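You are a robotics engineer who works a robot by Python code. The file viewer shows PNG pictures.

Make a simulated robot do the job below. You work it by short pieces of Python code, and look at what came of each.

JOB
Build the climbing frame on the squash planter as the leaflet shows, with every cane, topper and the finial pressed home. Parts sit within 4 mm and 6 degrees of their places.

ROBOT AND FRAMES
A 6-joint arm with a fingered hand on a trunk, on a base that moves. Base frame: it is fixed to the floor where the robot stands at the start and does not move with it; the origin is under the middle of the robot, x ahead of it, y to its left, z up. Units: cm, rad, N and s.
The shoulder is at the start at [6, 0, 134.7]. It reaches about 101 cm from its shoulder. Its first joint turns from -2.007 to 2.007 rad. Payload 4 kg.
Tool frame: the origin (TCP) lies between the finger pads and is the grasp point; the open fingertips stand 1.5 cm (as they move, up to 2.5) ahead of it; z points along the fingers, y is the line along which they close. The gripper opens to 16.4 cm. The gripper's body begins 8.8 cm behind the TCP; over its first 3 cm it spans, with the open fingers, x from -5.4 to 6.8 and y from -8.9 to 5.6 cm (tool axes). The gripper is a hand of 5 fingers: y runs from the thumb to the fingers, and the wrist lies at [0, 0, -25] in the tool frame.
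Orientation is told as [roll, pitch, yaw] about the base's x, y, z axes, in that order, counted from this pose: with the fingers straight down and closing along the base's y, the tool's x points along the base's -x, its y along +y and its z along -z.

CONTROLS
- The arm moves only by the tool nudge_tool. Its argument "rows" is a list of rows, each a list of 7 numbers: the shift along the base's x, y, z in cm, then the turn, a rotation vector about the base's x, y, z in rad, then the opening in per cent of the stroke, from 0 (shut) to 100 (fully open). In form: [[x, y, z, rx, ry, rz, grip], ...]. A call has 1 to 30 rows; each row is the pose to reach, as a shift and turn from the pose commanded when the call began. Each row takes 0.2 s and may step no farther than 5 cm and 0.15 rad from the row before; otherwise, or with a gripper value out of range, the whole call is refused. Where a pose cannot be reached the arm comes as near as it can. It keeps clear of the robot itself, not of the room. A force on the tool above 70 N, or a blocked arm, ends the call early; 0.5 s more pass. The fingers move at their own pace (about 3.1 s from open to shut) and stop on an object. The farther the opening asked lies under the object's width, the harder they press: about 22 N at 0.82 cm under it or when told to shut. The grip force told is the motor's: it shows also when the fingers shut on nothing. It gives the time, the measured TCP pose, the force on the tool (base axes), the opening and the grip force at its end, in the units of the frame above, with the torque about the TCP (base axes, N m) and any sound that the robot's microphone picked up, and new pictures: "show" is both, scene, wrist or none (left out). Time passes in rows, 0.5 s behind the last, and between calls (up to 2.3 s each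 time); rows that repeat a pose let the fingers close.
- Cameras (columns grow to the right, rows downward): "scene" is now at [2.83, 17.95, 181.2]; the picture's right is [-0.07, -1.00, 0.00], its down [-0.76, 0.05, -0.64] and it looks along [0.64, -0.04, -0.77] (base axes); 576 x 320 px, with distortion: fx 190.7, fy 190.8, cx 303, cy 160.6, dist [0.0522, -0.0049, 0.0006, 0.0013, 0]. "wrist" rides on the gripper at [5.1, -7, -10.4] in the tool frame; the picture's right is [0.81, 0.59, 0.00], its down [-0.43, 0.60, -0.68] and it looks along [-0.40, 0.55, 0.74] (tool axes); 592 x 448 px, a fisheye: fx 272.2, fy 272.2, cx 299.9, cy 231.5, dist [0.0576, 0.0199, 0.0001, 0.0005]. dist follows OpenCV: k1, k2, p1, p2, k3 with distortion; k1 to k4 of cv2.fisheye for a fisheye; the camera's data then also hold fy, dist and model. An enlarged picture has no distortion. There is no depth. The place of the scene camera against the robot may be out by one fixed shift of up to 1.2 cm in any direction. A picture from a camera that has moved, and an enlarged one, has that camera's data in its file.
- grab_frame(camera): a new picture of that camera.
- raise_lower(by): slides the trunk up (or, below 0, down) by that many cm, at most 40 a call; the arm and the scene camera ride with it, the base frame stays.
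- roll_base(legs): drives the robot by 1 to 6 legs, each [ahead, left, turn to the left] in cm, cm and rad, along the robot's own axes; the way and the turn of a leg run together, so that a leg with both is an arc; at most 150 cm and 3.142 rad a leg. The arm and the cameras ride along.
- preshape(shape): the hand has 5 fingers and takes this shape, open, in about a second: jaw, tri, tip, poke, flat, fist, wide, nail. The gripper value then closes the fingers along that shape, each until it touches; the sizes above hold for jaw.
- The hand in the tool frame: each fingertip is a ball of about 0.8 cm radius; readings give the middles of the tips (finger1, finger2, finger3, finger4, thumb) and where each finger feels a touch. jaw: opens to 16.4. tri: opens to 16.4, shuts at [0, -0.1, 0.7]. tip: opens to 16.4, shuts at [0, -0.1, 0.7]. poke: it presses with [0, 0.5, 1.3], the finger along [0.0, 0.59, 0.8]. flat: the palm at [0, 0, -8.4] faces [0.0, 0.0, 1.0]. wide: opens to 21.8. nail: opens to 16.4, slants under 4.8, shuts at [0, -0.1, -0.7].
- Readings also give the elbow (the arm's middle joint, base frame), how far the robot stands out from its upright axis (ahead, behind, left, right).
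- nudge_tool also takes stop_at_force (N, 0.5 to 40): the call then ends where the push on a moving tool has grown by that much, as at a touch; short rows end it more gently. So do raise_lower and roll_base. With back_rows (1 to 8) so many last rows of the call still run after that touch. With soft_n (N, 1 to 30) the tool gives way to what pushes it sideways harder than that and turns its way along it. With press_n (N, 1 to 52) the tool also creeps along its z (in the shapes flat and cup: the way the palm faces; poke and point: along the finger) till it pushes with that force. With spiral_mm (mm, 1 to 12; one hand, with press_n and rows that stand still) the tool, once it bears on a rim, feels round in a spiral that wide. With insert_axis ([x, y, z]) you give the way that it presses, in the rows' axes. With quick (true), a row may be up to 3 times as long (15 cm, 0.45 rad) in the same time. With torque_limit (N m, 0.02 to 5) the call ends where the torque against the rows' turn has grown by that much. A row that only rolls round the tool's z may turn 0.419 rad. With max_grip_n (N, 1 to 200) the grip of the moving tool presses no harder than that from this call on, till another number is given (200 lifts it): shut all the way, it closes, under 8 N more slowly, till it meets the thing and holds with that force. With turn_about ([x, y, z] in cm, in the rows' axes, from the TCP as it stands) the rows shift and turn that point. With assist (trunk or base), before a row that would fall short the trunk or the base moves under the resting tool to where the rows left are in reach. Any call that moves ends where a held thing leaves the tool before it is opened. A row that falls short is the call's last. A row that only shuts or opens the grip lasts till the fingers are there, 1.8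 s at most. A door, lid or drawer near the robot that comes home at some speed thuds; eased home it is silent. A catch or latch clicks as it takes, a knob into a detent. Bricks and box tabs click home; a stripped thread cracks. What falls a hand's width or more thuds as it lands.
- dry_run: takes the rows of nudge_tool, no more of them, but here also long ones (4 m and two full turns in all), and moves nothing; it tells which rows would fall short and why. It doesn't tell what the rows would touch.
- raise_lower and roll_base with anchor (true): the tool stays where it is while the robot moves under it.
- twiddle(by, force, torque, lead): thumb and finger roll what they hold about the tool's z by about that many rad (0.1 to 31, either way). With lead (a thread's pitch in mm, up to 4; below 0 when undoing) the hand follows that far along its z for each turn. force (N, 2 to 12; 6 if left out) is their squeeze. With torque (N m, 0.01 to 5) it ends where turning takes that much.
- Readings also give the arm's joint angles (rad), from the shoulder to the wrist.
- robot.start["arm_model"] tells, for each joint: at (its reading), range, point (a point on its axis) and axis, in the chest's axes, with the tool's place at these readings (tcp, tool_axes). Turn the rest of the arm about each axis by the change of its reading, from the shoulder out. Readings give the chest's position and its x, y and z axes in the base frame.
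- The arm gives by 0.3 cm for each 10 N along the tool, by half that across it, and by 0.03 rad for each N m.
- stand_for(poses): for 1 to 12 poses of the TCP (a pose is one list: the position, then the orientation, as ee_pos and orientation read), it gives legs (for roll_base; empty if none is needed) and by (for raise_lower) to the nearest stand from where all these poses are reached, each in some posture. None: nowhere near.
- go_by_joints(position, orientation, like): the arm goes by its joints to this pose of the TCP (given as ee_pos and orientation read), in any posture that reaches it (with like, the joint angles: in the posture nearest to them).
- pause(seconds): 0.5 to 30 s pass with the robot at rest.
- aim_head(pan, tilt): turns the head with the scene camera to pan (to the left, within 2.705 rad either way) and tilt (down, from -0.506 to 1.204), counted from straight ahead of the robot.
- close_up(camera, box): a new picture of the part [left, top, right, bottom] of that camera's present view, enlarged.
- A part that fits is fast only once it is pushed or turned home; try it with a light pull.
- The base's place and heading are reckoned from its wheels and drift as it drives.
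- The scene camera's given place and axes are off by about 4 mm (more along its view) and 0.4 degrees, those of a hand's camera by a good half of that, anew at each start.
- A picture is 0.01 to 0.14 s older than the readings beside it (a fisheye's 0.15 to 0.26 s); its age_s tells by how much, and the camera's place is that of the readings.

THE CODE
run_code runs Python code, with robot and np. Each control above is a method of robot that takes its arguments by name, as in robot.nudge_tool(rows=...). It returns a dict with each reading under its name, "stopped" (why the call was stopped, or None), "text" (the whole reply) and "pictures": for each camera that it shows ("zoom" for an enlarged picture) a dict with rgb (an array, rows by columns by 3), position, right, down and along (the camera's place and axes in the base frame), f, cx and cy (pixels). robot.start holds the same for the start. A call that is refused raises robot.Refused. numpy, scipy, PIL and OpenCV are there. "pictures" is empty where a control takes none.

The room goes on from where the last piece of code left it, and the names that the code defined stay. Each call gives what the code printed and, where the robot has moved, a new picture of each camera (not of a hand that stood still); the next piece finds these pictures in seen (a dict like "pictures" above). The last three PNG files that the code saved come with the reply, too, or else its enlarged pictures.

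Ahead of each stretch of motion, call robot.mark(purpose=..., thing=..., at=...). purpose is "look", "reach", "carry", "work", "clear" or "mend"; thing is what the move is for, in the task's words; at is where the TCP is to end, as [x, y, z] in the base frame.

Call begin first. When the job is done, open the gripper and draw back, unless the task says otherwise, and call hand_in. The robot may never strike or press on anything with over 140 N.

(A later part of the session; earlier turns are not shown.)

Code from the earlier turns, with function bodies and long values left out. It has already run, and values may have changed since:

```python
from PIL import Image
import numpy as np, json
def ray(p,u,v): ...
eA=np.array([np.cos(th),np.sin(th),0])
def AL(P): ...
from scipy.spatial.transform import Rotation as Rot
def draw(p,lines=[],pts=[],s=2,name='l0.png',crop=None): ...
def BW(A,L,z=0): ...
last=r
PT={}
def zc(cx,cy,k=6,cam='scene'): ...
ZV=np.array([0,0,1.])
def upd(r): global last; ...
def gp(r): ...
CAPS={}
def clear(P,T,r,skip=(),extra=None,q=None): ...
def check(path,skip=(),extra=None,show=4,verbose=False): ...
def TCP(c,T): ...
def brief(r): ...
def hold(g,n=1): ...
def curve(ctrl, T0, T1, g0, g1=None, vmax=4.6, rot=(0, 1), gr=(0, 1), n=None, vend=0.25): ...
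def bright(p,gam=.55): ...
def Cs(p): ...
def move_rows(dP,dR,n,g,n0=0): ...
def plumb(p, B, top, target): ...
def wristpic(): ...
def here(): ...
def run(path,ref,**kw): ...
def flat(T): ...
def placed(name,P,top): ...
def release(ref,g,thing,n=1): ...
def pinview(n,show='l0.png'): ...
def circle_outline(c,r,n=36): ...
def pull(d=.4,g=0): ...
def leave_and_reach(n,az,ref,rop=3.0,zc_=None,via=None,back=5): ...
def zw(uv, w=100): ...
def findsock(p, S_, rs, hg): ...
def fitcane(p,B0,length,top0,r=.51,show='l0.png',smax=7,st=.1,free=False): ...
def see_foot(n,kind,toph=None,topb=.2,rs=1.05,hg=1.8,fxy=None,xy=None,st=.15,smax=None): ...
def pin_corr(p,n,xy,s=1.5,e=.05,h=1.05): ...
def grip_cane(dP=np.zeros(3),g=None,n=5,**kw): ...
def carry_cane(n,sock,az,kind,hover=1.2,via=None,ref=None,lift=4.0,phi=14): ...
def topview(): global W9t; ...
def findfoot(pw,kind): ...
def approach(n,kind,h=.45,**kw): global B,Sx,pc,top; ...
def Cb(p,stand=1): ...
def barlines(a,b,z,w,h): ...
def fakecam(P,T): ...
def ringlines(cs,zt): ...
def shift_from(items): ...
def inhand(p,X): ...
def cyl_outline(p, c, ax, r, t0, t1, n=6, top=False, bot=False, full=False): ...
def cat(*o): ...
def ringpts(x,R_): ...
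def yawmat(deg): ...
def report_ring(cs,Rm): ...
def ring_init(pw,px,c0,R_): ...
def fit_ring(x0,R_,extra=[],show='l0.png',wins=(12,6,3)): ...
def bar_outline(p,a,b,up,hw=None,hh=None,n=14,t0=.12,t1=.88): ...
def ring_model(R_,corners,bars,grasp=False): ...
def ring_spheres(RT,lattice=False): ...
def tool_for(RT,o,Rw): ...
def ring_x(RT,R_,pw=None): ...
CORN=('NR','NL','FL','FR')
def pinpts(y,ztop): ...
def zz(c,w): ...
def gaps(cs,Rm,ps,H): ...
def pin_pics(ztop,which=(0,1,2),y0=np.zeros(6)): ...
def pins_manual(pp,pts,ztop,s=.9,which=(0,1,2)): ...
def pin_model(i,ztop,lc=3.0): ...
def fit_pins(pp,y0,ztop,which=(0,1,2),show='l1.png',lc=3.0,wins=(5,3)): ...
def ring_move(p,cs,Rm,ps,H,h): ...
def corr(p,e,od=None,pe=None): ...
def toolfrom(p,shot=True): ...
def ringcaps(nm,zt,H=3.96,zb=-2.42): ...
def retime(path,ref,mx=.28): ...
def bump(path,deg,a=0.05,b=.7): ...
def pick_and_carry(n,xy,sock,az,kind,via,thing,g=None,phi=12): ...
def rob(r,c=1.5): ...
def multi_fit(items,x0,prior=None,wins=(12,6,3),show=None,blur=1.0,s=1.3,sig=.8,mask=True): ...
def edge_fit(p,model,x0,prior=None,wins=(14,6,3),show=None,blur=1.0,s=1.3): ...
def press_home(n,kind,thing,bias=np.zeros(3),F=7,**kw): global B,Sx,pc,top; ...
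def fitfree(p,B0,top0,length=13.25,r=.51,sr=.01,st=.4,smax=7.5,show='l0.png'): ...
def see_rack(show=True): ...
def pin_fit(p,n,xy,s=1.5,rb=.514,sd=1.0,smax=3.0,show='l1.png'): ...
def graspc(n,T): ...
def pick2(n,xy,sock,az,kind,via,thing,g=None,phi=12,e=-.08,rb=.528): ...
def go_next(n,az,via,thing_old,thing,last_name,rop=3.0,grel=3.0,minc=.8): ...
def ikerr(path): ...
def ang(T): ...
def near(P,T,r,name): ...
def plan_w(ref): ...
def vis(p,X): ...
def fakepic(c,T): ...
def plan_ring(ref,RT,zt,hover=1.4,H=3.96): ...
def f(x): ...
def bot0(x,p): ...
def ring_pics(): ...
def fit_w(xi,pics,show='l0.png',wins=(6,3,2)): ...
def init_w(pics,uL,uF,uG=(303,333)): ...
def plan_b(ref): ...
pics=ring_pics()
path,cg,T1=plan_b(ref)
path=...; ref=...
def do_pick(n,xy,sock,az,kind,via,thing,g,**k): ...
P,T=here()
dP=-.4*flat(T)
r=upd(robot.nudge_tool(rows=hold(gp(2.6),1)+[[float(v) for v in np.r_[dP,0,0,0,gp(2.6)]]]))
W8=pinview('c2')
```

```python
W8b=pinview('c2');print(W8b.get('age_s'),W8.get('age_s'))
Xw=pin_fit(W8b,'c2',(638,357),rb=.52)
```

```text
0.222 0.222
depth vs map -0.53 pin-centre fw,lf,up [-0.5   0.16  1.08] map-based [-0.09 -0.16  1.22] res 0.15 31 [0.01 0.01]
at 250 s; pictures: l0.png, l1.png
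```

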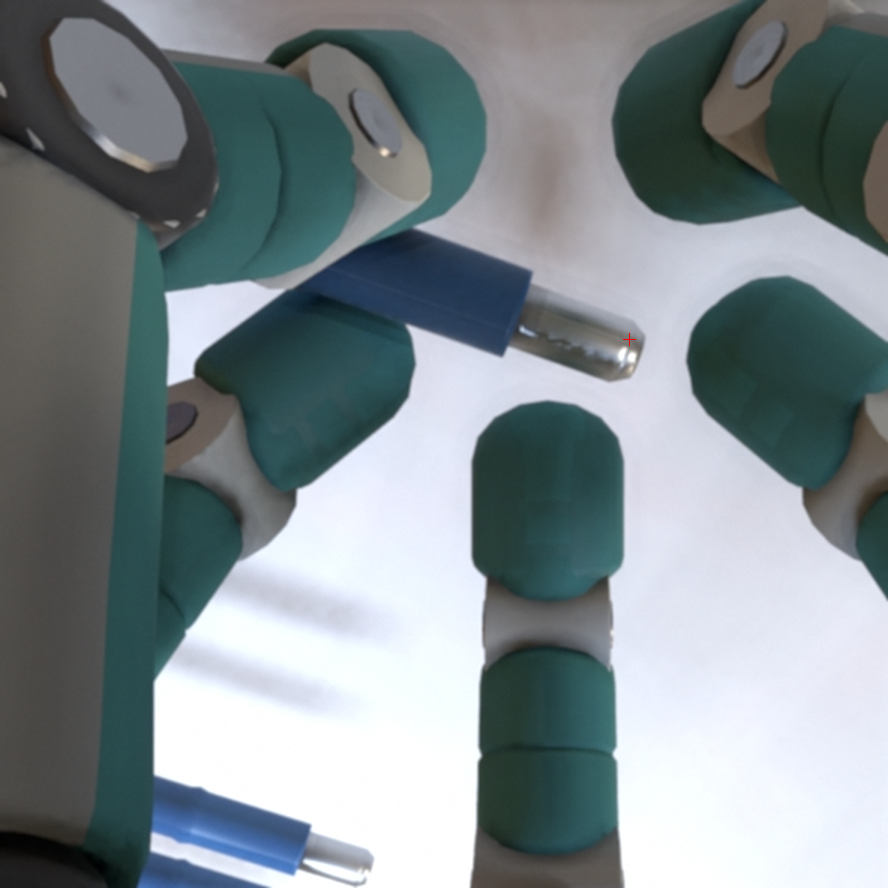

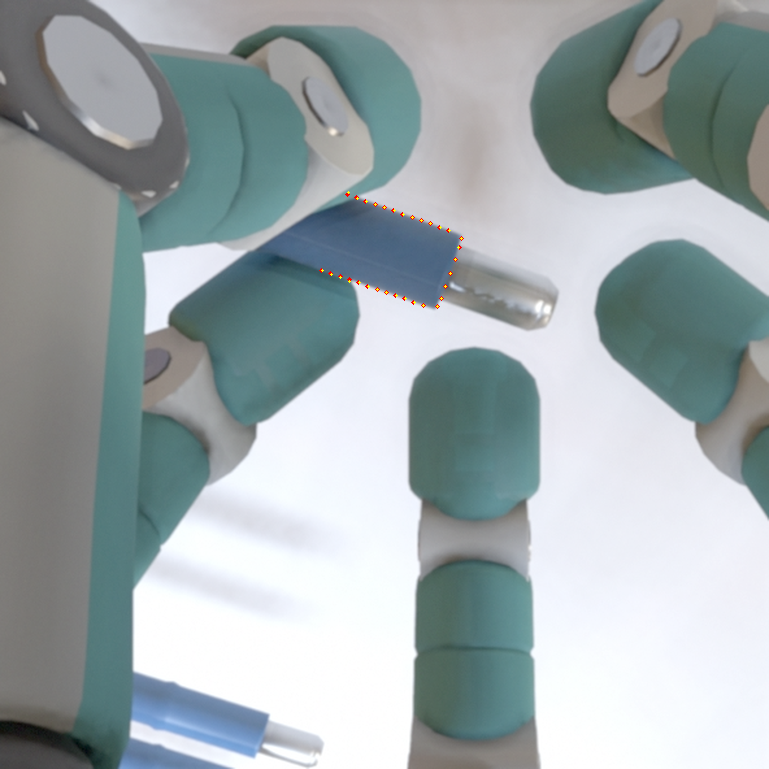

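```python
r=upd(robot.pause(seconds=.5));brief(r)
W8=pinview('c2');Xw=pin_fit(W8,'c2',(638,350),rb=.52,show=None)
```

```text
t 250.8 stopped None tipsC [ 93.63 -14.45  92.1 ] F(A,L,z) [-0.    0.22  0.3 ] w 3.66 gf 0.0 q [ 0.11  1.17  1.78 -0.02 -1.22  0.64]
    mean force: [-0.09, 0.05, 0.27]
depth vs map -0.25 pin-centre fw,lf,up [-0.17  0.14  1.09] map-based [-0.05 -0.09  1.19] res 0.14 31 [-0.  0.]
at 251 s; pictures: scene, wrist, l0.png
```

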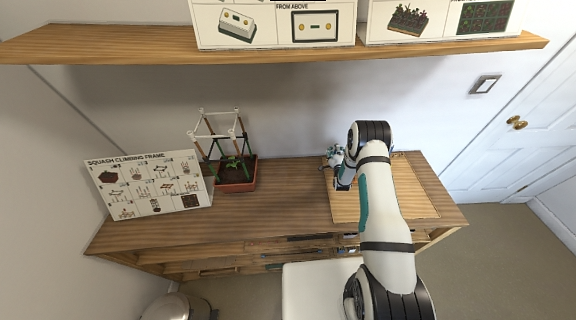

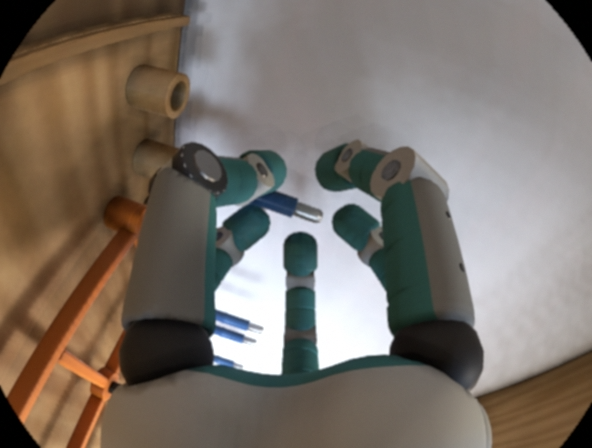

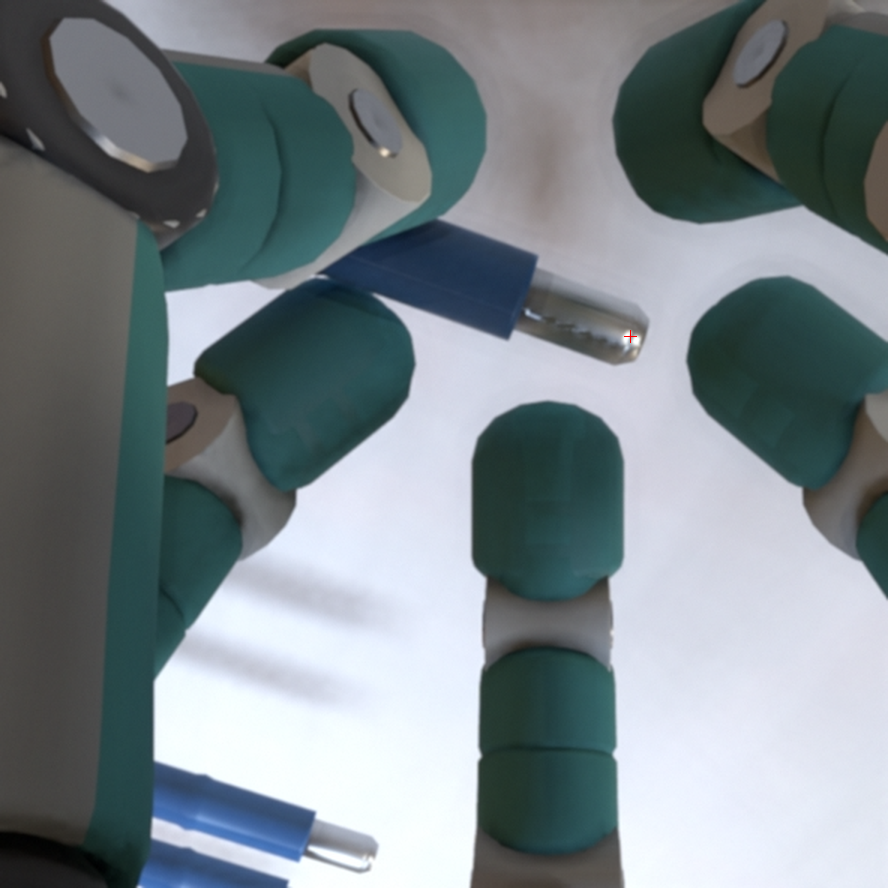

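```python
def settle(): upd(robot.pause(seconds=.5))
_pv=pinview
def pinview(n,show='l0.png'):
    settle();return _pv(n,show)
do_pick('c2',(643,340),'WFL',16,'b',[BW(87,6,126),BW(90,26,136.5),BW(91,44,136.8)],'blue cane',gp(2.6),e=-.02,rb=.525)
settle()
```

```text
rows 20 max dq 0.21 ik err 0.0 min|q5| 0.45 q end [-0.81  0.67  1.24  1.4  -0.53 -0.62] clear [('R2FL', (0.9, 19)), ('R2FR', (2.7, 14)), ('shelf', (3.1, 16)), ('R2bar1', (3.2, 19)), ('R2bar2', (3.2, 19))]
rows 20 max dq 0.21 ik err 0.0 min|q5| 0.45 q end [-0.81  0.67  1.24  1.4  -0.53 -0.62] clear [('shelf', (3.1, 16)), ('wall', (5.2, 0)), ('R2NR', (8.3, 12)), ('R2NL', (8.5, 19))]
rows 23 ik 0.0 shelf 3.1
depth vs map -0.13 pin-centre fw,lf,up [-0.07  0.09  1.1 ] map-based [0.03 0.02 1.2 ] res 0.06 31 [0.   0.01]
corr [-0.01  0.06  0.07]
rows 20 max dq 0.21 ik err 0.0 min|q5| 0.45 q end [-0.81  0.67  1.24  1.4  -0.53 -0.62] clear [('R2FL', (0.9, 19)), ('R2FR', (2.7, 14)), ('shelf', (3.1, 16)), ('R2bar1', (3.2, 19)), ('R2bar2', (3.2, 19))]
t 252.7 stopped None tipsC [ 93.61 -14.51  92.18] F(A,L,z) [-1.38 -0.12  4.5 ] w 1.76 gf 12.2 q [ 0.11  1.16  1.78 -0.02 -1.22  0.64]
    mean force: [0.01, 0.04, 1.5]
    touch: [[0.31, -0.08, 0.62], [0.57, 0.88, 0.64], [-0.41, 0.4, 0.64], [-1.13, -0.5, 0.73], [-0.33, -1.18, 0.56]]
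    joints allow a turn about the tool's z of: [2.269, -3.491]
r [0.84 1.6  1.03 1.62 1.51] rel(A,L,z) [array([-0.  ,  0.84,  0.1 ]), array([ 0.14, -0.02,  1.59]), array([-0.22, -1.  ,  0.19]), array([-0.55, -1.06, -1.13]), array([-0.32,  0.94, -1.16])]
t 257.8 stopped None tipsC [ 91.5   46.54 134.48] F(A,L,z) [-0.81  0.16 -0.3 ] w 1.77 gf 11.6 q [-0.81  0.67  1.25  1.39 -0.53 -0.62]
    touch: [[0.41, -0.02, 0.77], [0.54, 0.8, 0.63], [-0.26, 0.4, 0.64], [-1.23, -0.7, 0.96], [-0.35, -1.1, 0.68]]
    joints allow a turn about the tool's z of: [3.665, -2.269]
r [0.92 1.4  1.07 1.53 1.51] rel(A,L,z) [array([-0.29,  0.85,  0.24]), array([0.11, 0.01, 1.4 ]), array([ 0.09, -1.05,  0.31]), array([-0.23, -1.09, -1.09]), array([-0.69,  0.74, -1.15])]
True [[0.86, -0.34, 0.6], [0.79, 1.15, 0.52], [-0.69, 0.82, 0.44], [-1.48, -0.38, 0.42], [0.02, -1.51, 0.48]]
at 258 s; pictures: scene, wrist, l2.png
```

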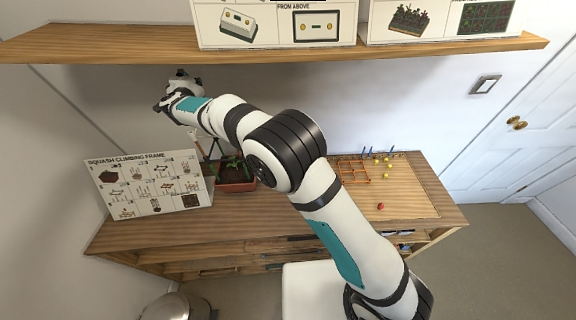

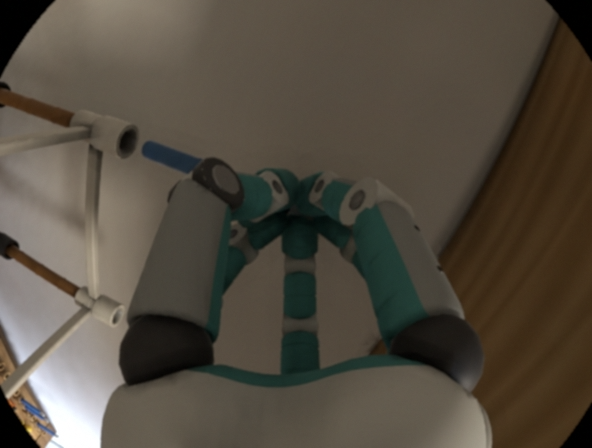

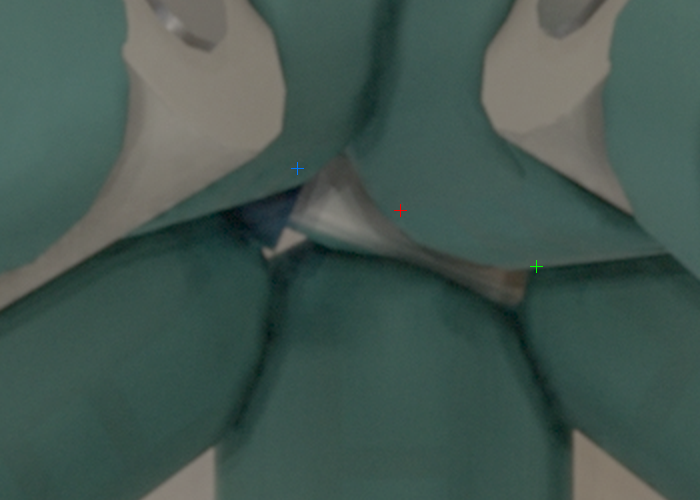

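```python
kw=dict(toph=.88,topb=-0.08,rs=1.04,fxy=(148,150),st=.15)
pc,Sx,B,top=see_foot('WFL','b',**kw)
```

```text
socket seen - map [ 0.04  0.14 -0.2 ] r 1.04 res 0.77
foot [ 91.47  46.62 125.07] top off fw,lf [0.02 0.01] r 0.518 foot-top [ -0.13   0.08 -10.25] res 0.19 58
toph 0.88 foot-socket [ 0.08 -0.    1.36] in tool [-5.22 -7.54  2.63]
at 258 s; pictures: l0.png, l1.png
```

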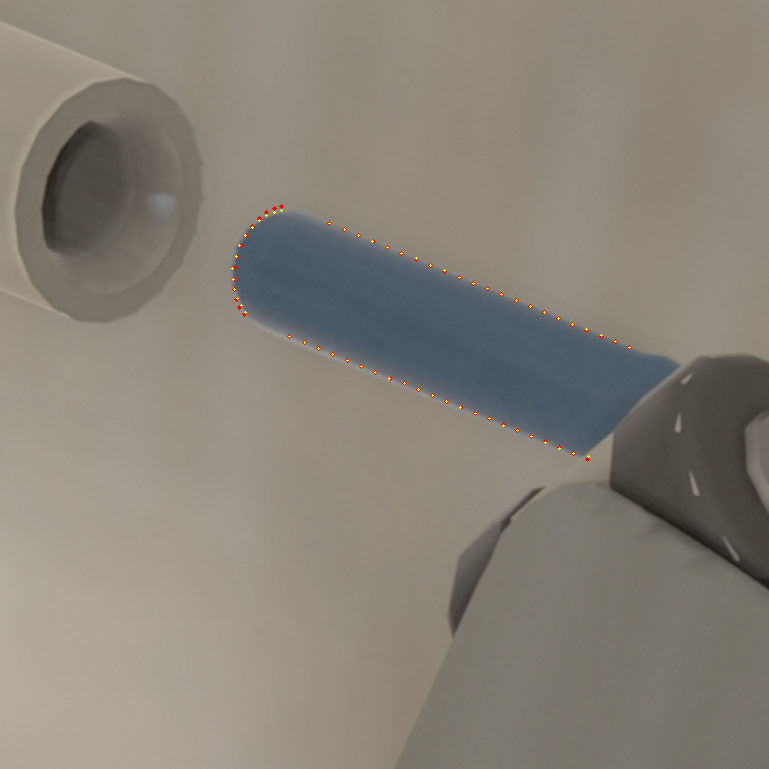

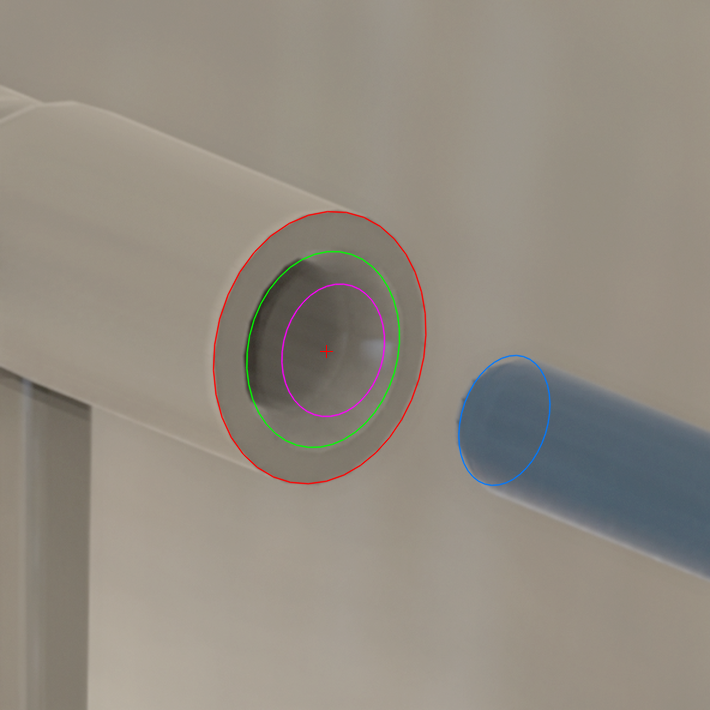

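```python
def approach(n,kind,h=.45,**kw):
    global pc,Sx,B,top
    dP,dR=plumb(pc,B,top,Sx+h*ZV);print('move',AL(dP),np.degrees(np.linalg.norm(Rot.from_matrix(dR).as_rotvec())).round(1))
    r=upd(robot.nudge_tool(rows=move_rows(dP,dR,2 if np.linalg.norm(Rot.from_matrix(dR).as_rotvec())<.1 else 3,0)));brief(r);settle()
    pc,Sx,B,top=see_foot(n,kind,**kw)
print(press_home('WFL','b','blue cane',**kw))
```

```text
t 260.9 stopped stopped in row 9: the force on the tool changed by as much as was asked; the commanded pose now lies on the row's line, as far along as the tool got tipsC [ 91.5   46.78 131.34] F(A,L,z) [-0.62 -0.59  2.4 ] w 1.77 gf 11.8 q [-0.81  0.7   1.28  1.27 -0.55 -0.48]
    touch: [[0.42, 0.03, 0.7], [0.58, 0.68, 0.6], [-0.23, 0.61, 0.67], [-1.2, -0.56, 1.05], [-0.31, -1.12, 0.73]]
    joints allow a turn about the tool's z of: [3.491, -2.443]
    heard: snap
    stopped in row 9: the force on the tool changed by as much as was asked; the commanded pose now lies on the row's line, as far along as the tool got
depth about 1.79
r [0.91 1.66 0.98 1.53 1.48] rel(A,L,z) [array([-0.23,  0.82,  0.33]), array([0.28, 0.03, 1.64]), array([ 0.18, -0.93,  0.28]), array([-0.22, -1.09, -1.09]), array([-0.75,  0.73, -1.09])]
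True
at 261 s; pictures: scene, wrist
```

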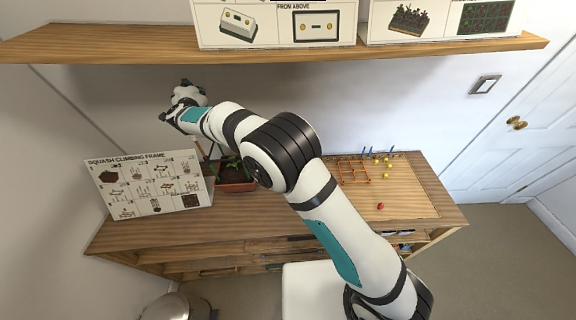

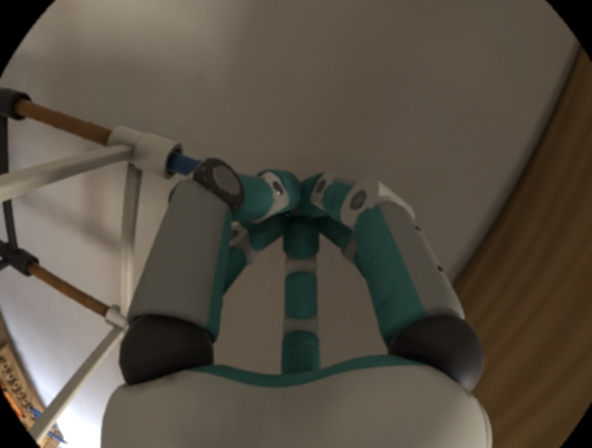

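```python
placed('bFL',PT['WFL'],132.35)
def graspc(n,T): return PT[n]-1.05*ZV+.02*flat(T)
def go_next(n,az,via,thing_old,thing,last_name,rop=3.0,grel=3.0,minc=.5,dry=False):
    ref=here()
    path=leave_and_reach(n,az,ref,rop=rop,via=via)
    worst=min(min(clear(P,T,rop,(n,last_name)).values()) for P,T,g in path);e=ikerr(path);m=len(retime(path,ref));print('worst',round(worst,2),'ik',round(e,2),m)
    if worst<minc or m>30 or e>.05 or dry: print('not moved');return None
    release(ref,gp(grel),thing_old);ref=here()
    path=leave_and_reach(n,az,ref,rop=rop,via=via)
    robot.mark(purpose='reach',thing=thing,at=path[-1][0].tolist())
    run(retime(path,ref),ref);return pinview(n)
for az in (-15,-20,-25): go_next('c6',az,[BW(85,28,133),BW(82,-2,116)],'blue cane','blue cane','bFL',rop=2.8,dry=True)
```

```text
rows 24 max dq 0.14 ik err 0.0 min|q5| 0.57 q end [ 0.36  1.2   1.66 -0.11 -1.13  0.66] clear [('c7', (0.1, 23)), ('bFL', (1.3, 0)), ('oFR', (3.0, 22)), ('wall', (3.2, 23))]
worst 0.13 ik 0.0 24
not moved
rows 24 max dq 0.14 ik err 0.0 min|q5| 0.57 q end [ 0.31  1.2   1.66  0.04 -1.13  0.62] clear [('c7', (0.3, 23)), ('bFL', (1.3, 0)), ('wall', (3.0, 23)), ('oFR', (3.0, 23))]
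worst 0.27 ik 0.0 24
not moved
rows 24 max dq 0.14 ik err 0.0 min|q5| 0.57 q end [ 0.27  1.2   1.65  0.18 -1.13  0.58] clear [('c7', (0.4, 23)), ('bFL', (1.3, 0)), ('wall', (2.8, 23)), ('oFR', (2.9, 22))]
worst 0.45 ik 0.0 24
not moved
at 261 s; pictures: none, as the robot has not moved
```

```python
W8=go_next('c6',-30,[BW(85,28,133),BW(82,0,116)],'blue cane','blue cane','bFL',rop=2.8)
```

```text
rows 24 max dq 0.14 ik err 0.0 min|q5| 0.57 q end [ 0.23  1.21  1.63  0.33 -1.13  0.53] clear [('c7', (0.6, 23)), ('bFL', (1.3, 0)), ('wall', (2.6, 23)), ('oFR', (2.8, 23))]
worst 0.64 ik 0.0 24
t 262.6 stopped None tipsC [ 91.47  46.61 131.26] F(A,L,z) [-0.45 -0.01  0.5 ] w 4.45 gf 0.0 q [-0.81  0.7   1.28  1.29 -0.55 -0.5 ]
    mean force: [-0.17, -0.48, 0.84]
    joints allow a turn about the tool's z of: [3.491, -2.443]
rows 24 max dq 0.14 ik err 0.0 min|q5| 0.56 q end [ 0.23  1.21  1.63  0.33 -1.13  0.53] clear [('c7', (0.6, 23)), ('bFL', (1.2, 0)), ('wall', (2.6, 23)), ('oFR', (2.8, 23))]
t 268.4 stopped None tipsC [ 93.65 -30.87  92.24] F(A,L,z) [ 0.06 -0.8  -0.2 ] w 3.99 gf 0.0 q [ 0.22  1.2   1.64  0.33 -1.13  0.53]
    joints allow a turn about the tool's z of: [2.443, -3.491]
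at 269 s; pictures: scene, wrist, l0.png
```

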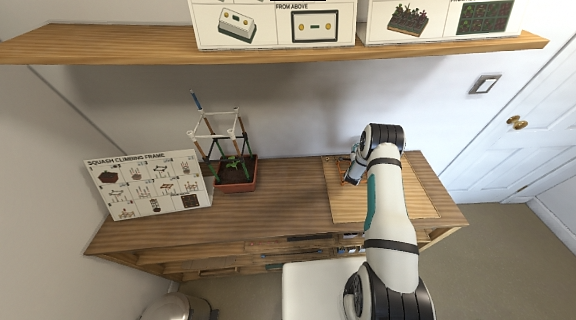

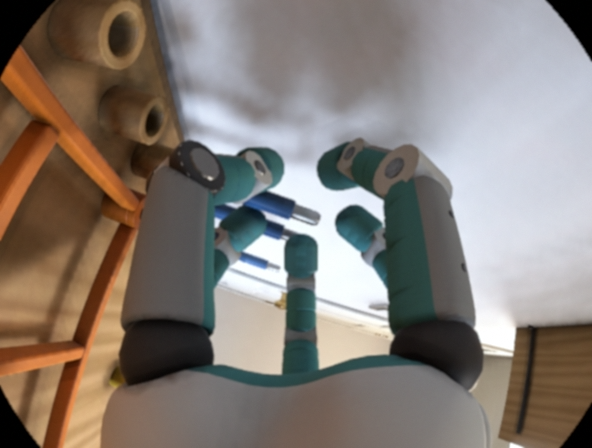

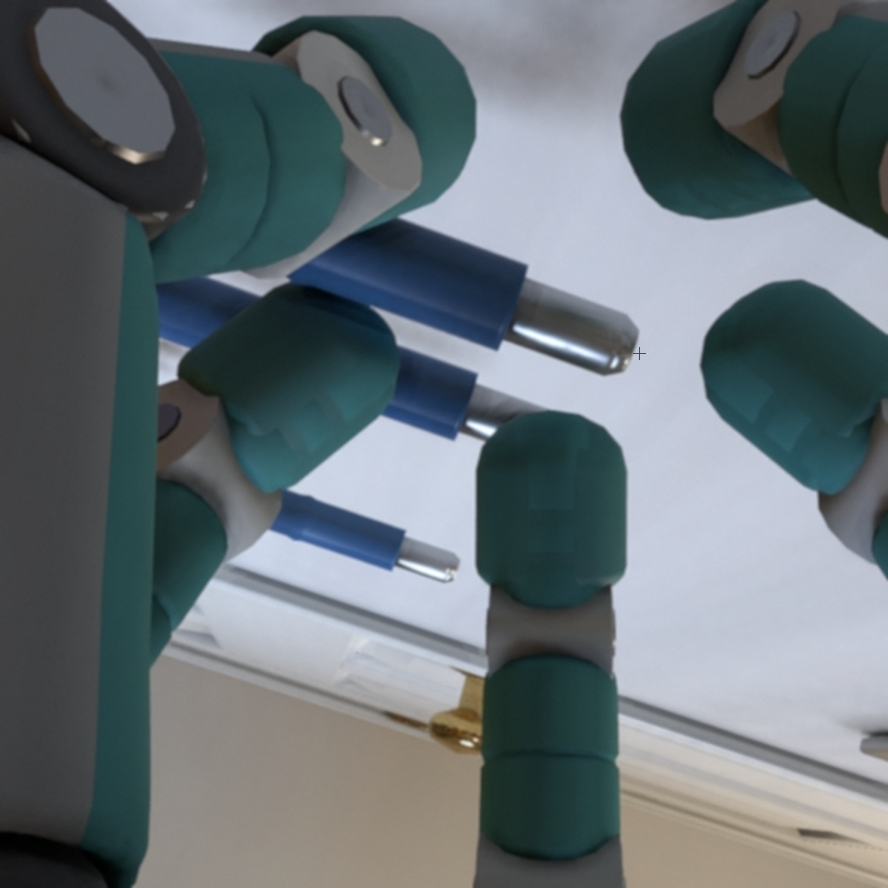

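```python
ok=do_pick('c6',(631,351),'WFR',16,'b',[BW(86,-6,124),BW(89,17,136.5),BW(91,30,136.8)],'blue cane',gp(2.8),e=-.03,rb=.528)
settle();topview()
```

```text
rows 20 max dq 0.2 ik err 0.0 min|q5| 0.38 q end [-0.63  0.4   1.67  0.93 -0.44 -0.18] clear [('R2FR', (0.9, 19)), ('shelf', (3.1, 16)), ('R2bar2', (3.2, 19)), ('R2bar3', (3.2, 19)), ('c7', (3.7, 0))]
rows 20 max dq 0.2 ik err 0.0 min|q5| 0.38 q end [-0.63  0.4   1.67  0.93 -0.44 -0.18] clear [('shelf', (3.1, 16)), ('wall', (4.9, 0)), ('c7', (6.3, 0)), ('R2NR', (8.5, 19))]
rows 23 ik 0.0 shelf 3.1
depth vs map -0.14 pin-centre fw,lf,up [-0.18 -0.03  1.02] map-based [-0.08 -0.11  1.11] res 0.07 31 [0. 0.]
corr [-0.13  0.01 -0.  ]
rows 20 max dq 0.2 ik err 0.0 min|q5| 0.38 q end [-0.63  0.4   1.67  0.93 -0.44 -0.18] clear [('R2FR', (0.9, 19)), ('shelf', (3.1, 16)), ('R2bar2', (3.2, 19)), ('R2bar3', (3.2, 19)), ('c7', (3.7, 0))]
t 271.2 stopped None tipsC [ 93.5  -30.7   92.35] F(A,L,z) [-0.67  0.21  1.4 ] w 1.67 gf 11.8 q [ 0.22  1.2   1.65  0.33 -1.14  0.53]
    mean force: [-0.07, 0.0, 0.46]
    touch: [[0.28, -0.09, 0.66], [0.68, 0.78, 0.55], [-0.34, 0.46, 0.69], [-1.11, -0.52, 0.97], [-0.28, -1.07, 0.73]]
    joints allow a turn about the tool's z of: [2.443, -3.491]
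r [0.77 1.52 1.06 1.69 1.51] rel(A,L,z) [array([0.24, 0.74, 0.15]), array([0.1 , 0.02, 1.53]), array([-0.58, -0.87,  0.22]), array([-0.97, -0.84, -1.11]), array([ 0.14,  0.96, -1.17])]
t 277.0 stopped None tipsC [ 90.99  31.98 134.96] F(A,L,z) [-0.27  0.13 -0.7 ] w 1.71 gf 11.6 q [-0.63  0.38  1.68  0.92 -0.43 -0.18]
    touch: [[0.44, 0.03, 0.7], [0.53, 0.73, 0.51], [-0.16, 0.41, 0.71], [-1.23, -0.77, 1.22], [-0.26, -1.24, 0.76]]
    joints allow a turn about the tool's z of: [3.142, -2.793]
r [0.82 1.35 0.91 1.55 1.51] rel(A,L,z) [array([-0.25,  0.74,  0.27]), array([0.  , 0.01, 1.37]), array([ 0.15, -0.88,  0.24]), array([-0.16, -1.05, -1.14]), array([-0.66,  0.74, -1.15])]
True [[0.78, -0.25, 0.61], [0.79, 1.09, 0.42], [-0.59, 0.69, 0.55], [-1.49, -0.42, 0.5], [0.02, -1.51, 0.52]]
at 278 s; pictures: scene, wrist, l2.png
```

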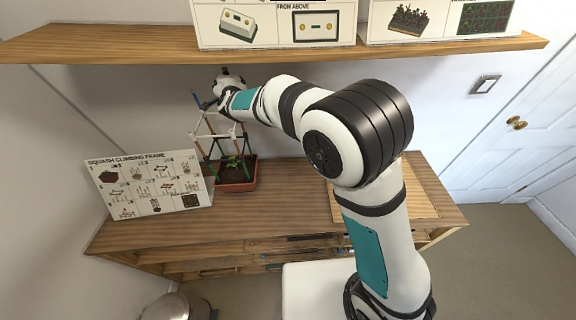

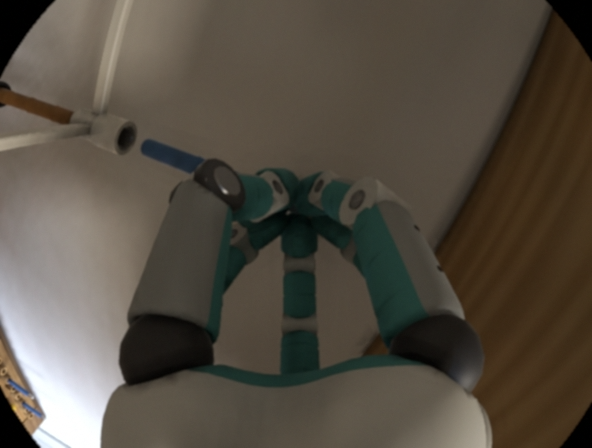

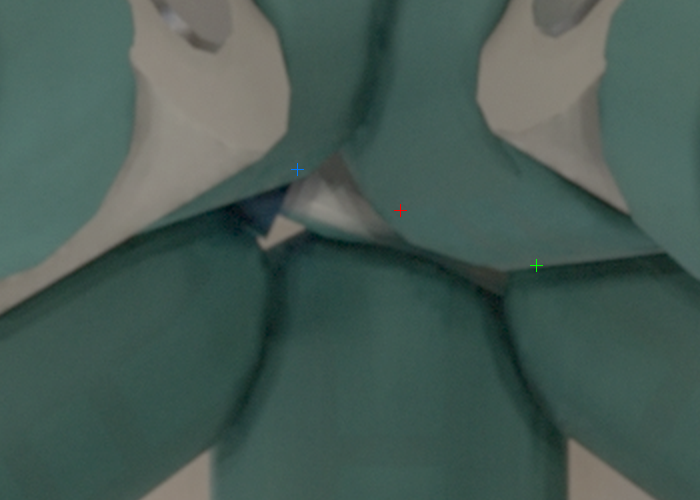

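```python
def finish(sock,kind,thing,kw):
    global pc,Sx,B,top
    pc,Sx,B,top=see_foot(sock,kind,**kw);d=Sx-B;tilt=np.linalg.norm((B-top)[:2])
    if np.linalg.norm(d[:2])>1.2 or not .6<-d[2]<2.2: print('look first');return
    if np.linalg.norm(d[:2])>.2 or tilt>.35: approach(sock,kind,**kw)
    d=Sx-B
    if np.linalg.norm(d[:2])<.35: return press_home(sock,kind,thing,**kw)
kw=dict(toph=.82,topb=-0.15,rs=1.04,fxy=(147,148),st=.15)
print(finish('WFR','b','blue cane',kw))
```

```text
socket seen - map [ 0.15  0.11 -0.02] r 1.04 res 0.53
foot [ 90.94  32.28 125.65] top off fw,lf [0.02 0.01] r 0.519 foot-top [ -0.24   0.18 -10.25] res 0.19 58
toph 0.82 foot-socket [-0.34  0.06  1.78] in tool [-5.18 -7.64  2.63]
move [ 0.12  0.11 -1.34] 1.7
t 278.4 stopped None tipsC [ 91.32  32.31 133.72] F(A,L,z) [-0.13 -0.05 -0.4 ] w 1.71 gf 11.9 q [-0.63  0.41  1.68  0.85 -0.47 -0.12]
    touch: [[0.47, -0.04, 0.72], [0.55, 0.74, 0.47], [-0.17, 0.41, 0.69], [-1.24, -0.75, 1.18], [-0.33, -1.11, 0.83]]
    joints allow a turn about the tool's z of: [3.142, -2.793]
socket seen - map [ 0.12  0.15 -0.09] r 1.04 res 0.48
foot [ 91.25  32.39 124.15] top off fw,lf [0.03 0.01] r 0.515 foot-top [ -0.14   0.1  -10.25] res 0.19 58
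toph 0.82 foot-socket [0.   0.12 0.34] in tool [-5.15 -7.67  2.59]
t 281.1 stopped stopped in row 8: the force on the tool changed by as much as was asked; the commanded pose now lies on the row's line, as far along as the tool got tipsC [ 91.25  32.24 131.49] F(A,L,z) [-1.04  0.61  2.9 ] w 1.75 gf 11.8 q [-0.63  0.44  1.7   0.78 -0.5  -0.04]
    touch: [[0.35, -0.02, 0.75], [0.63, 0.67, 0.55], [-0.19, 0.45, 0.73], [-1.19, -0.69, 1.21], [-0.27, -1.15, 0.85]]
    joints allow a turn about the tool's z of: [2.967, -2.967]
    heard: snap
    stopped in row 8: the force on the tool changed by as much as was asked; the commanded pose now lies on the row's line, as far along as the tool got
depth about 1.87
r [0.82 1.42 1.06 1.55 1.51] rel(A,L,z) [array([-0.26,  0.74,  0.25]), array([-0.09,  0.13,  1.44]), array([ 0.28, -0.96,  0.34]), array([-0.24, -1.12, -1.09]), array([-0.64,  0.73, -1.17])]
True
at 281 s; pictures: scene, wrist, l0.png, l1.png
```

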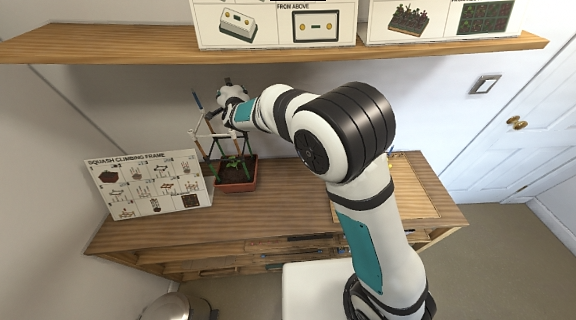

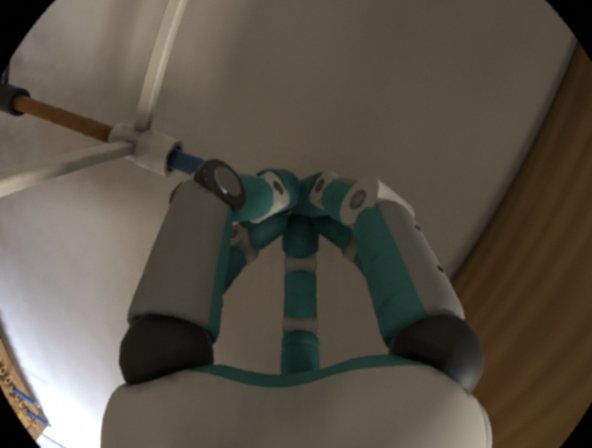

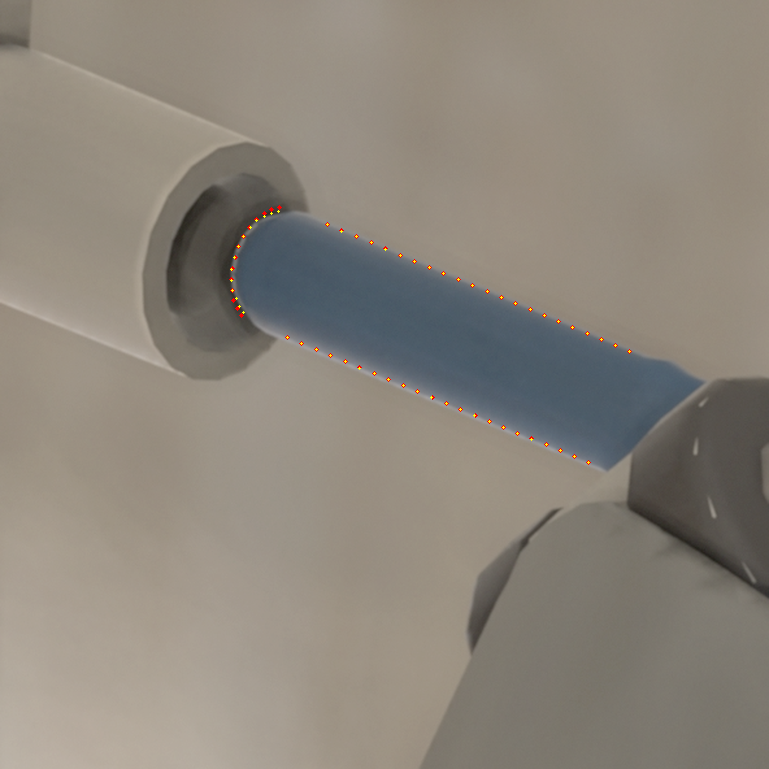

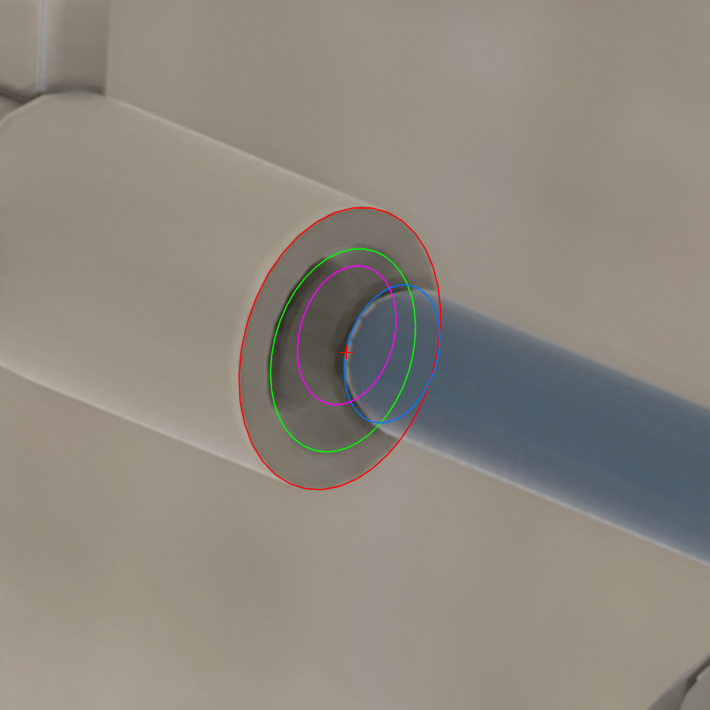

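```python
placed('bFR',PT['WFR'],132.35)
W8=go_next('c7',-12,[BW(85,16,131),BW(82,-12,113)],'blue cane','blue cane','bFR',rop=3.0)
```

```text
rows 22 max dq 0.14 ik err 0.0 min|q5| 0.51 q end [ 0.46  1.22  1.59 -0.28 -1.09  0.72] clear [('bFR', (1.3, 0)), ('y4', (2.9, 20)), ('oFR', (2.9, 21)), ('wall', (3.3, 21))]
worst 2.89 ik 0.0 22
t 282.8 stopped None tipsC [ 91.33  32.14 131.36] F(A,L,z) [ 0.77 -0.25 -0.3 ] w 4.58 gf 0.0 q [-0.63  0.44  1.71  0.78 -0.5  -0.04]
    mean force: [-0.44, -0.01, 1.17]
    joints allow a turn about the tool's z of: [2.967, -2.967]
rows 22 max dq 0.14 ik err 0.0 min|q5| 0.51 q end [ 0.46  1.22  1.59 -0.28 -1.09  0.72] clear [('bFR', (1.2, 0)), ('y4', (2.9, 20)), ('oFR', (2.9, 21)), ('wall', (3.3, 21))]
t 288.4 stopped None tipsC [ 93.43 -34.97  92.01] F(A,L,z) [ 0.2 -1.2  0.5] w 4.56 gf 0.0 q [ 0.46  1.22  1.6  -0.28 -1.11  0.72]
    joints allow a turn about the tool's z of: [2.269, -3.665]
at 289 s; pictures: scene, wrist, l0.png
```

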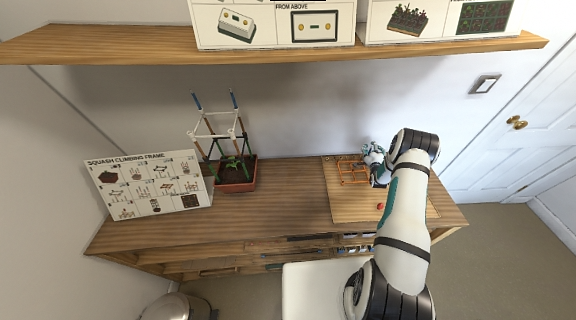

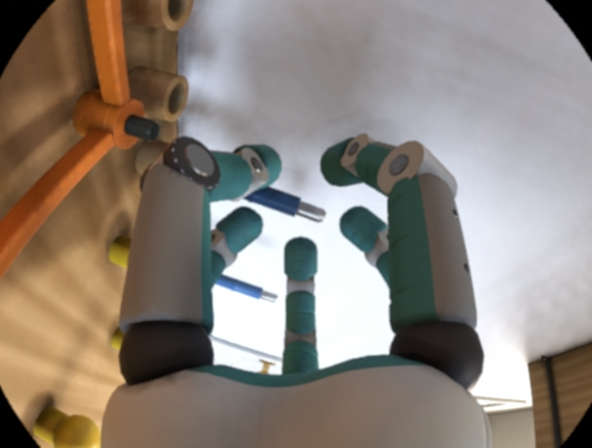

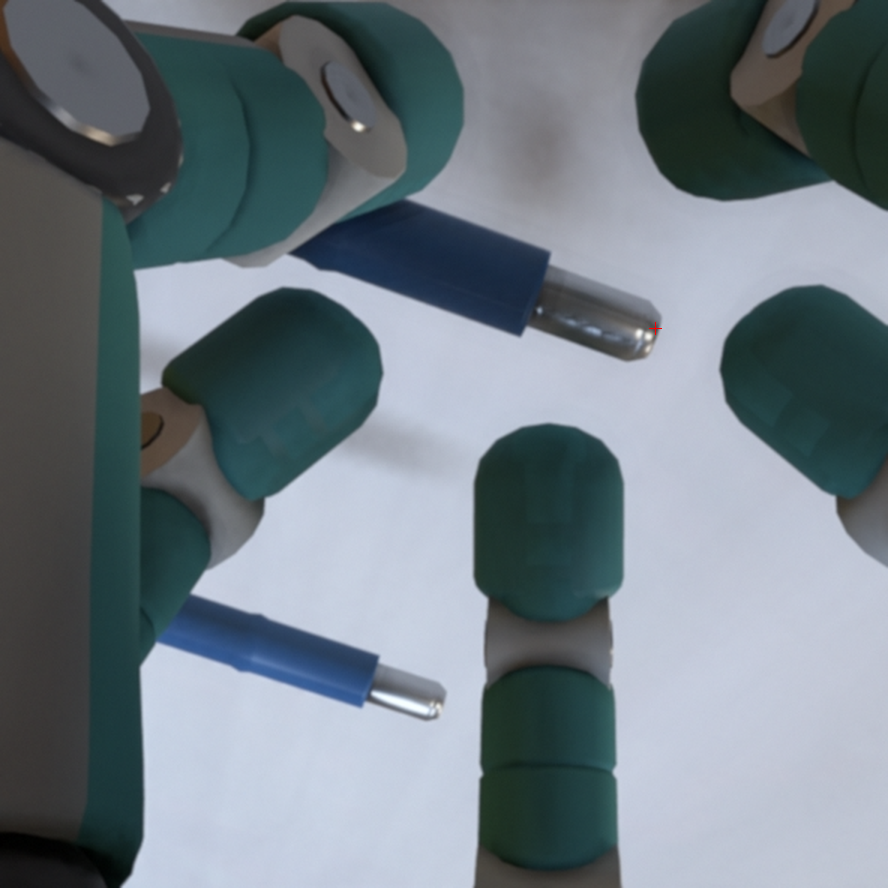

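```python
ok=do_pick('c7',(654,337),'WNL',18,'b',[BW(86,-8,124),BW(79,20,136.5),BW(77,43,136.8)],'blue cane',gp(3.0),e=-.05,rb=.528)
settle();topview()
```

```text
rows 24 max dq 0.2 ik err 0.0 min|q5| 0.53 q end [-0.99  0.41  1.65  1.29 -0.69 -0.42] clear [('R2NL', (0.9, 23)), ('R2NR', (3.1, 18)), ('R2bar0', (3.2, 23)), ('R2bar1', (3.2, 23)), ('nNL', (3.7, 23))]
rows 24 max dq 0.2 ik err 0.0 min|q5| 0.53 q end [-0.99  0.41  1.65  1.29 -0.69 -0.42] clear [('shelf', (4.8, 18)), ('wall', (5.4, 0)), ('R2NL', (8.6, 23)), ('R2NR', (9.6, 19))]
rows 27 ik 0.0 shelf 4.8
depth vs map -0.17 pin-centre fw,lf,up [0.   0.13 1.22] map-based [0.13 0.04 1.32] res 0.04 31 [0. 0.]
corr [0.11 0.08 0.2 ]
rows 24 max dq 0.21 ik err 0.0 min|q5| 0.53 q end [-0.99  0.41  1.65  1.29 -0.69 -0.42] clear [('R2NL', (0.9, 23)), ('R2NR', (3.1, 18)), ('R2bar0', (3.2, 23)), ('R2bar1', (3.2, 23)), ('nNL', (3.7, 23))]
t 291.3 stopped None tipsC [ 93.47 -34.89  92.47] F(A,L,z) [-0.19  0.76  4.7 ] w 1.73 gf 12.6 q [ 0.46  1.21  1.61 -0.27 -1.11  0.72]
    mean force: [-0.09, -0.06, 1.82]
    touch: [[0.28, -0.2, 0.66], [0.51, 0.71, 0.56], [-0.38, 0.43, 0.69], [-1.23, -0.46, 0.89], [-0.28, -1.11, 0.56]]
    joints allow a turn about the tool's z of: [2.269, -3.665]
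r [0.88 1.37 1.02 1.63 1.45] rel(A,L,z) [array([0.28, 0.83, 0.08]), array([ 0.02, -0.04,  1.38]), array([-0.3 , -0.97,  0.12]), array([-0.7 , -0.86, -1.23]), array([-0.36,  0.93, -1.12])]
t 297.9 stopped None tipsC [ 77.11  46.58 134.98] F(A,L,z) [-0.27  0.35  0.  ] w 1.82 gf 11.9 q [-0.99  0.4   1.66  1.29 -0.69 -0.43]
    touch: [[0.37, -0.09, 0.73], [0.52, 0.62, 0.45], [-0.27, 0.41, 0.66], [-1.2, -0.82, 1.08], [-0.34, -1.32, 0.82]]
    joints allow a turn about the tool's z of: [3.316, -2.443]
r [0.85 1.27 0.95 1.59 1.45] rel(A,L,z) [array([-0.23,  0.8 ,  0.15]), array([0.06, 0.04, 1.28]), array([ 0.24, -0.91,  0.18]), array([-0.12, -1.08, -1.18]), array([-0.83,  0.6 , -1.1 ])]
True [[0.77, -0.36, 0.69], [0.75, 1.02, 0.51], [-0.67, 0.68, 0.62], [-1.53, -0.44, 0.51], [-0.03, -1.45, 0.33]]
at 298 s; pictures: scene, wrist, l2.png
```

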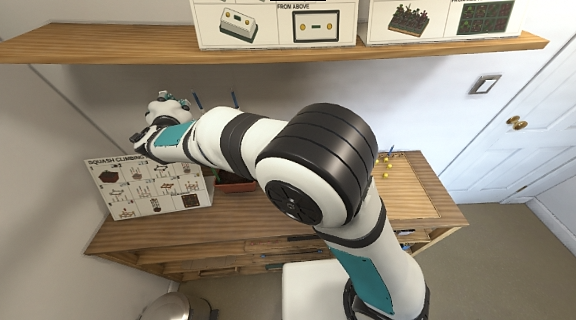

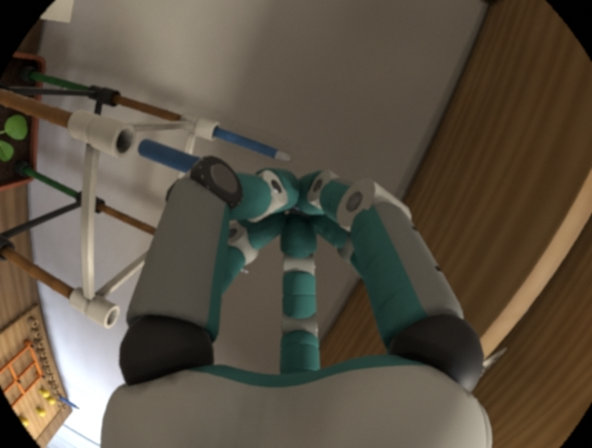

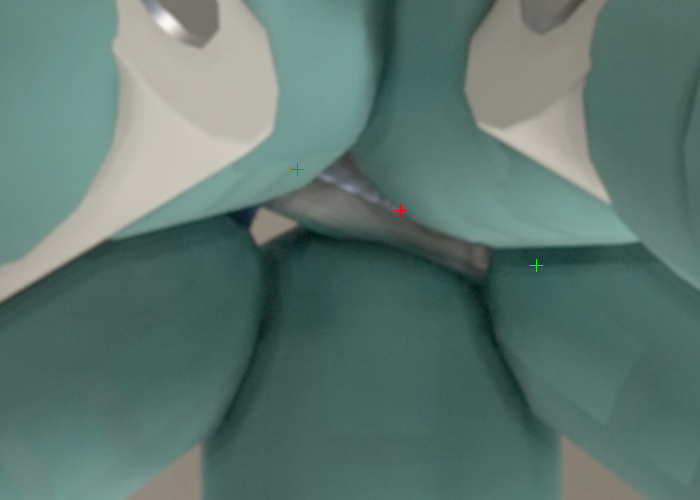

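```python
pw=wristpic();shelfpic=pw
ps_=robot.grab_frame(camera='scene')['pictures']['scene'];sc=Cs(ps_)
o1=sc['position'];d1=BW(74.5,15,148)-o1
for u in ((590,168),(540,250),(490,328),(483,338)):
    o,d=ray(Cs(pw),*u);M=np.array([[d@eA,-d1@eA],[d[2],-d1[2]]]);t=np.linalg.solve(M,[(o1-o)@eA,(o1-o)[2]]);print('front',AL(o+d*t[0]))
for u in ((487,5),(410,215),(322,345)):
    o,d=ray(Cs(pw),*u);print('wall',AL(o+d*(98.4-o@eA)/(d@eA)))
kw=dict(toph=.70,topb=-0.12,rs=1.04,fxy=(145,149),st=.15)
print(finish('WNL','b','blue cane',kw))
```

```text
front [ 75.03  55.69 147.78]
front [ 75.18  50.52 147.71]
front [ 74.86  45.15 147.85]
front [ 74.79  44.38 147.88]
wall [ 98.4   75.19 147.17]
wall [ 98.4   45.05 149.56]
wall [ 98.4   18.33 148.04]
socket seen - map [ 0.02 -0.01 -0.08] r 1.04 res 0.29
foot [ 76.83  46.78 125.33] top off fw,lf [0.1  0.01] r 0.531 foot-top [ -0.39   0.11 -10.24] res 0.17 58
toph 0.7 foot-socket [-0.17  0.08  1.51] in tool [-5.27 -7.74  2.55]
move [-0.2   0.02 -1.08] 2.2
t 299.4 stopped None tipsC [ 76.94  46.74 133.72] F(A,L,z) [-0.36 -0.05 -1.2 ] w 1.82 gf 12.4 q [-0.99  0.42  1.68  1.21 -0.73 -0.36]
    touch: [[0.45, -0.09, 0.76], [0.57, 0.65, 0.43], [-0.24, 0.42, 0.73], [-1.19, -0.82, 1.14], [-0.29, -1.15, 0.77]]
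    joints allow a turn about the tool's z of: [3.316, -2.618]
socket seen - map [ 0.02  0.06 -0.09] r 1.04 res 0.44
foot [ 77.01  46.87 124.24] top off fw,lf [0.11 0.01] r 0.532 foot-top [ -0.05   0.04 -10.25] res 0.19 58
toph 0.7 foot-socket [0.01 0.1  0.43] in tool [-5.28 -7.74  2.55]
t 302.2 stopped stopped in row 8: the force on the tool changed by as much as was asked; the commanded pose now lies on the row's line, as far along as the tool got tipsC [ 76.85  46.81 131.56] F(A,L,z) [-0.45 -0.01  1.  ] w 1.76 gf 11.6 q [-0.99  0.45  1.7   1.16 -0.75 -0.29]
    touch: [[0.32, -0.14, 0.81], [0.53, 0.6, 0.57], [-0.21, 0.49, 0.69], [-1.18, -0.74, 1.17], [-0.35, -1.25, 0.89]]
    joints allow a turn about the tool's z of: [3.316, -2.618]
    heard: snap
    stopped in row 8: the force on the tool changed by as much as was asked; the commanded pose now lies on the row's line, as far along as the tool got
depth about 1.73
r [0.86 1.27 0.96 1.57 1.45] rel(A,L,z) [array([-0.19,  0.82,  0.18]), array([0.01, 0.05, 1.28]), array([ 0.29, -0.88,  0.24]), array([-0.15, -1.07, -1.17]), array([-0.79,  0.59, -1.13])]
True
at 302 s; pictures: scene, wrist, l0.png, l1.png
```

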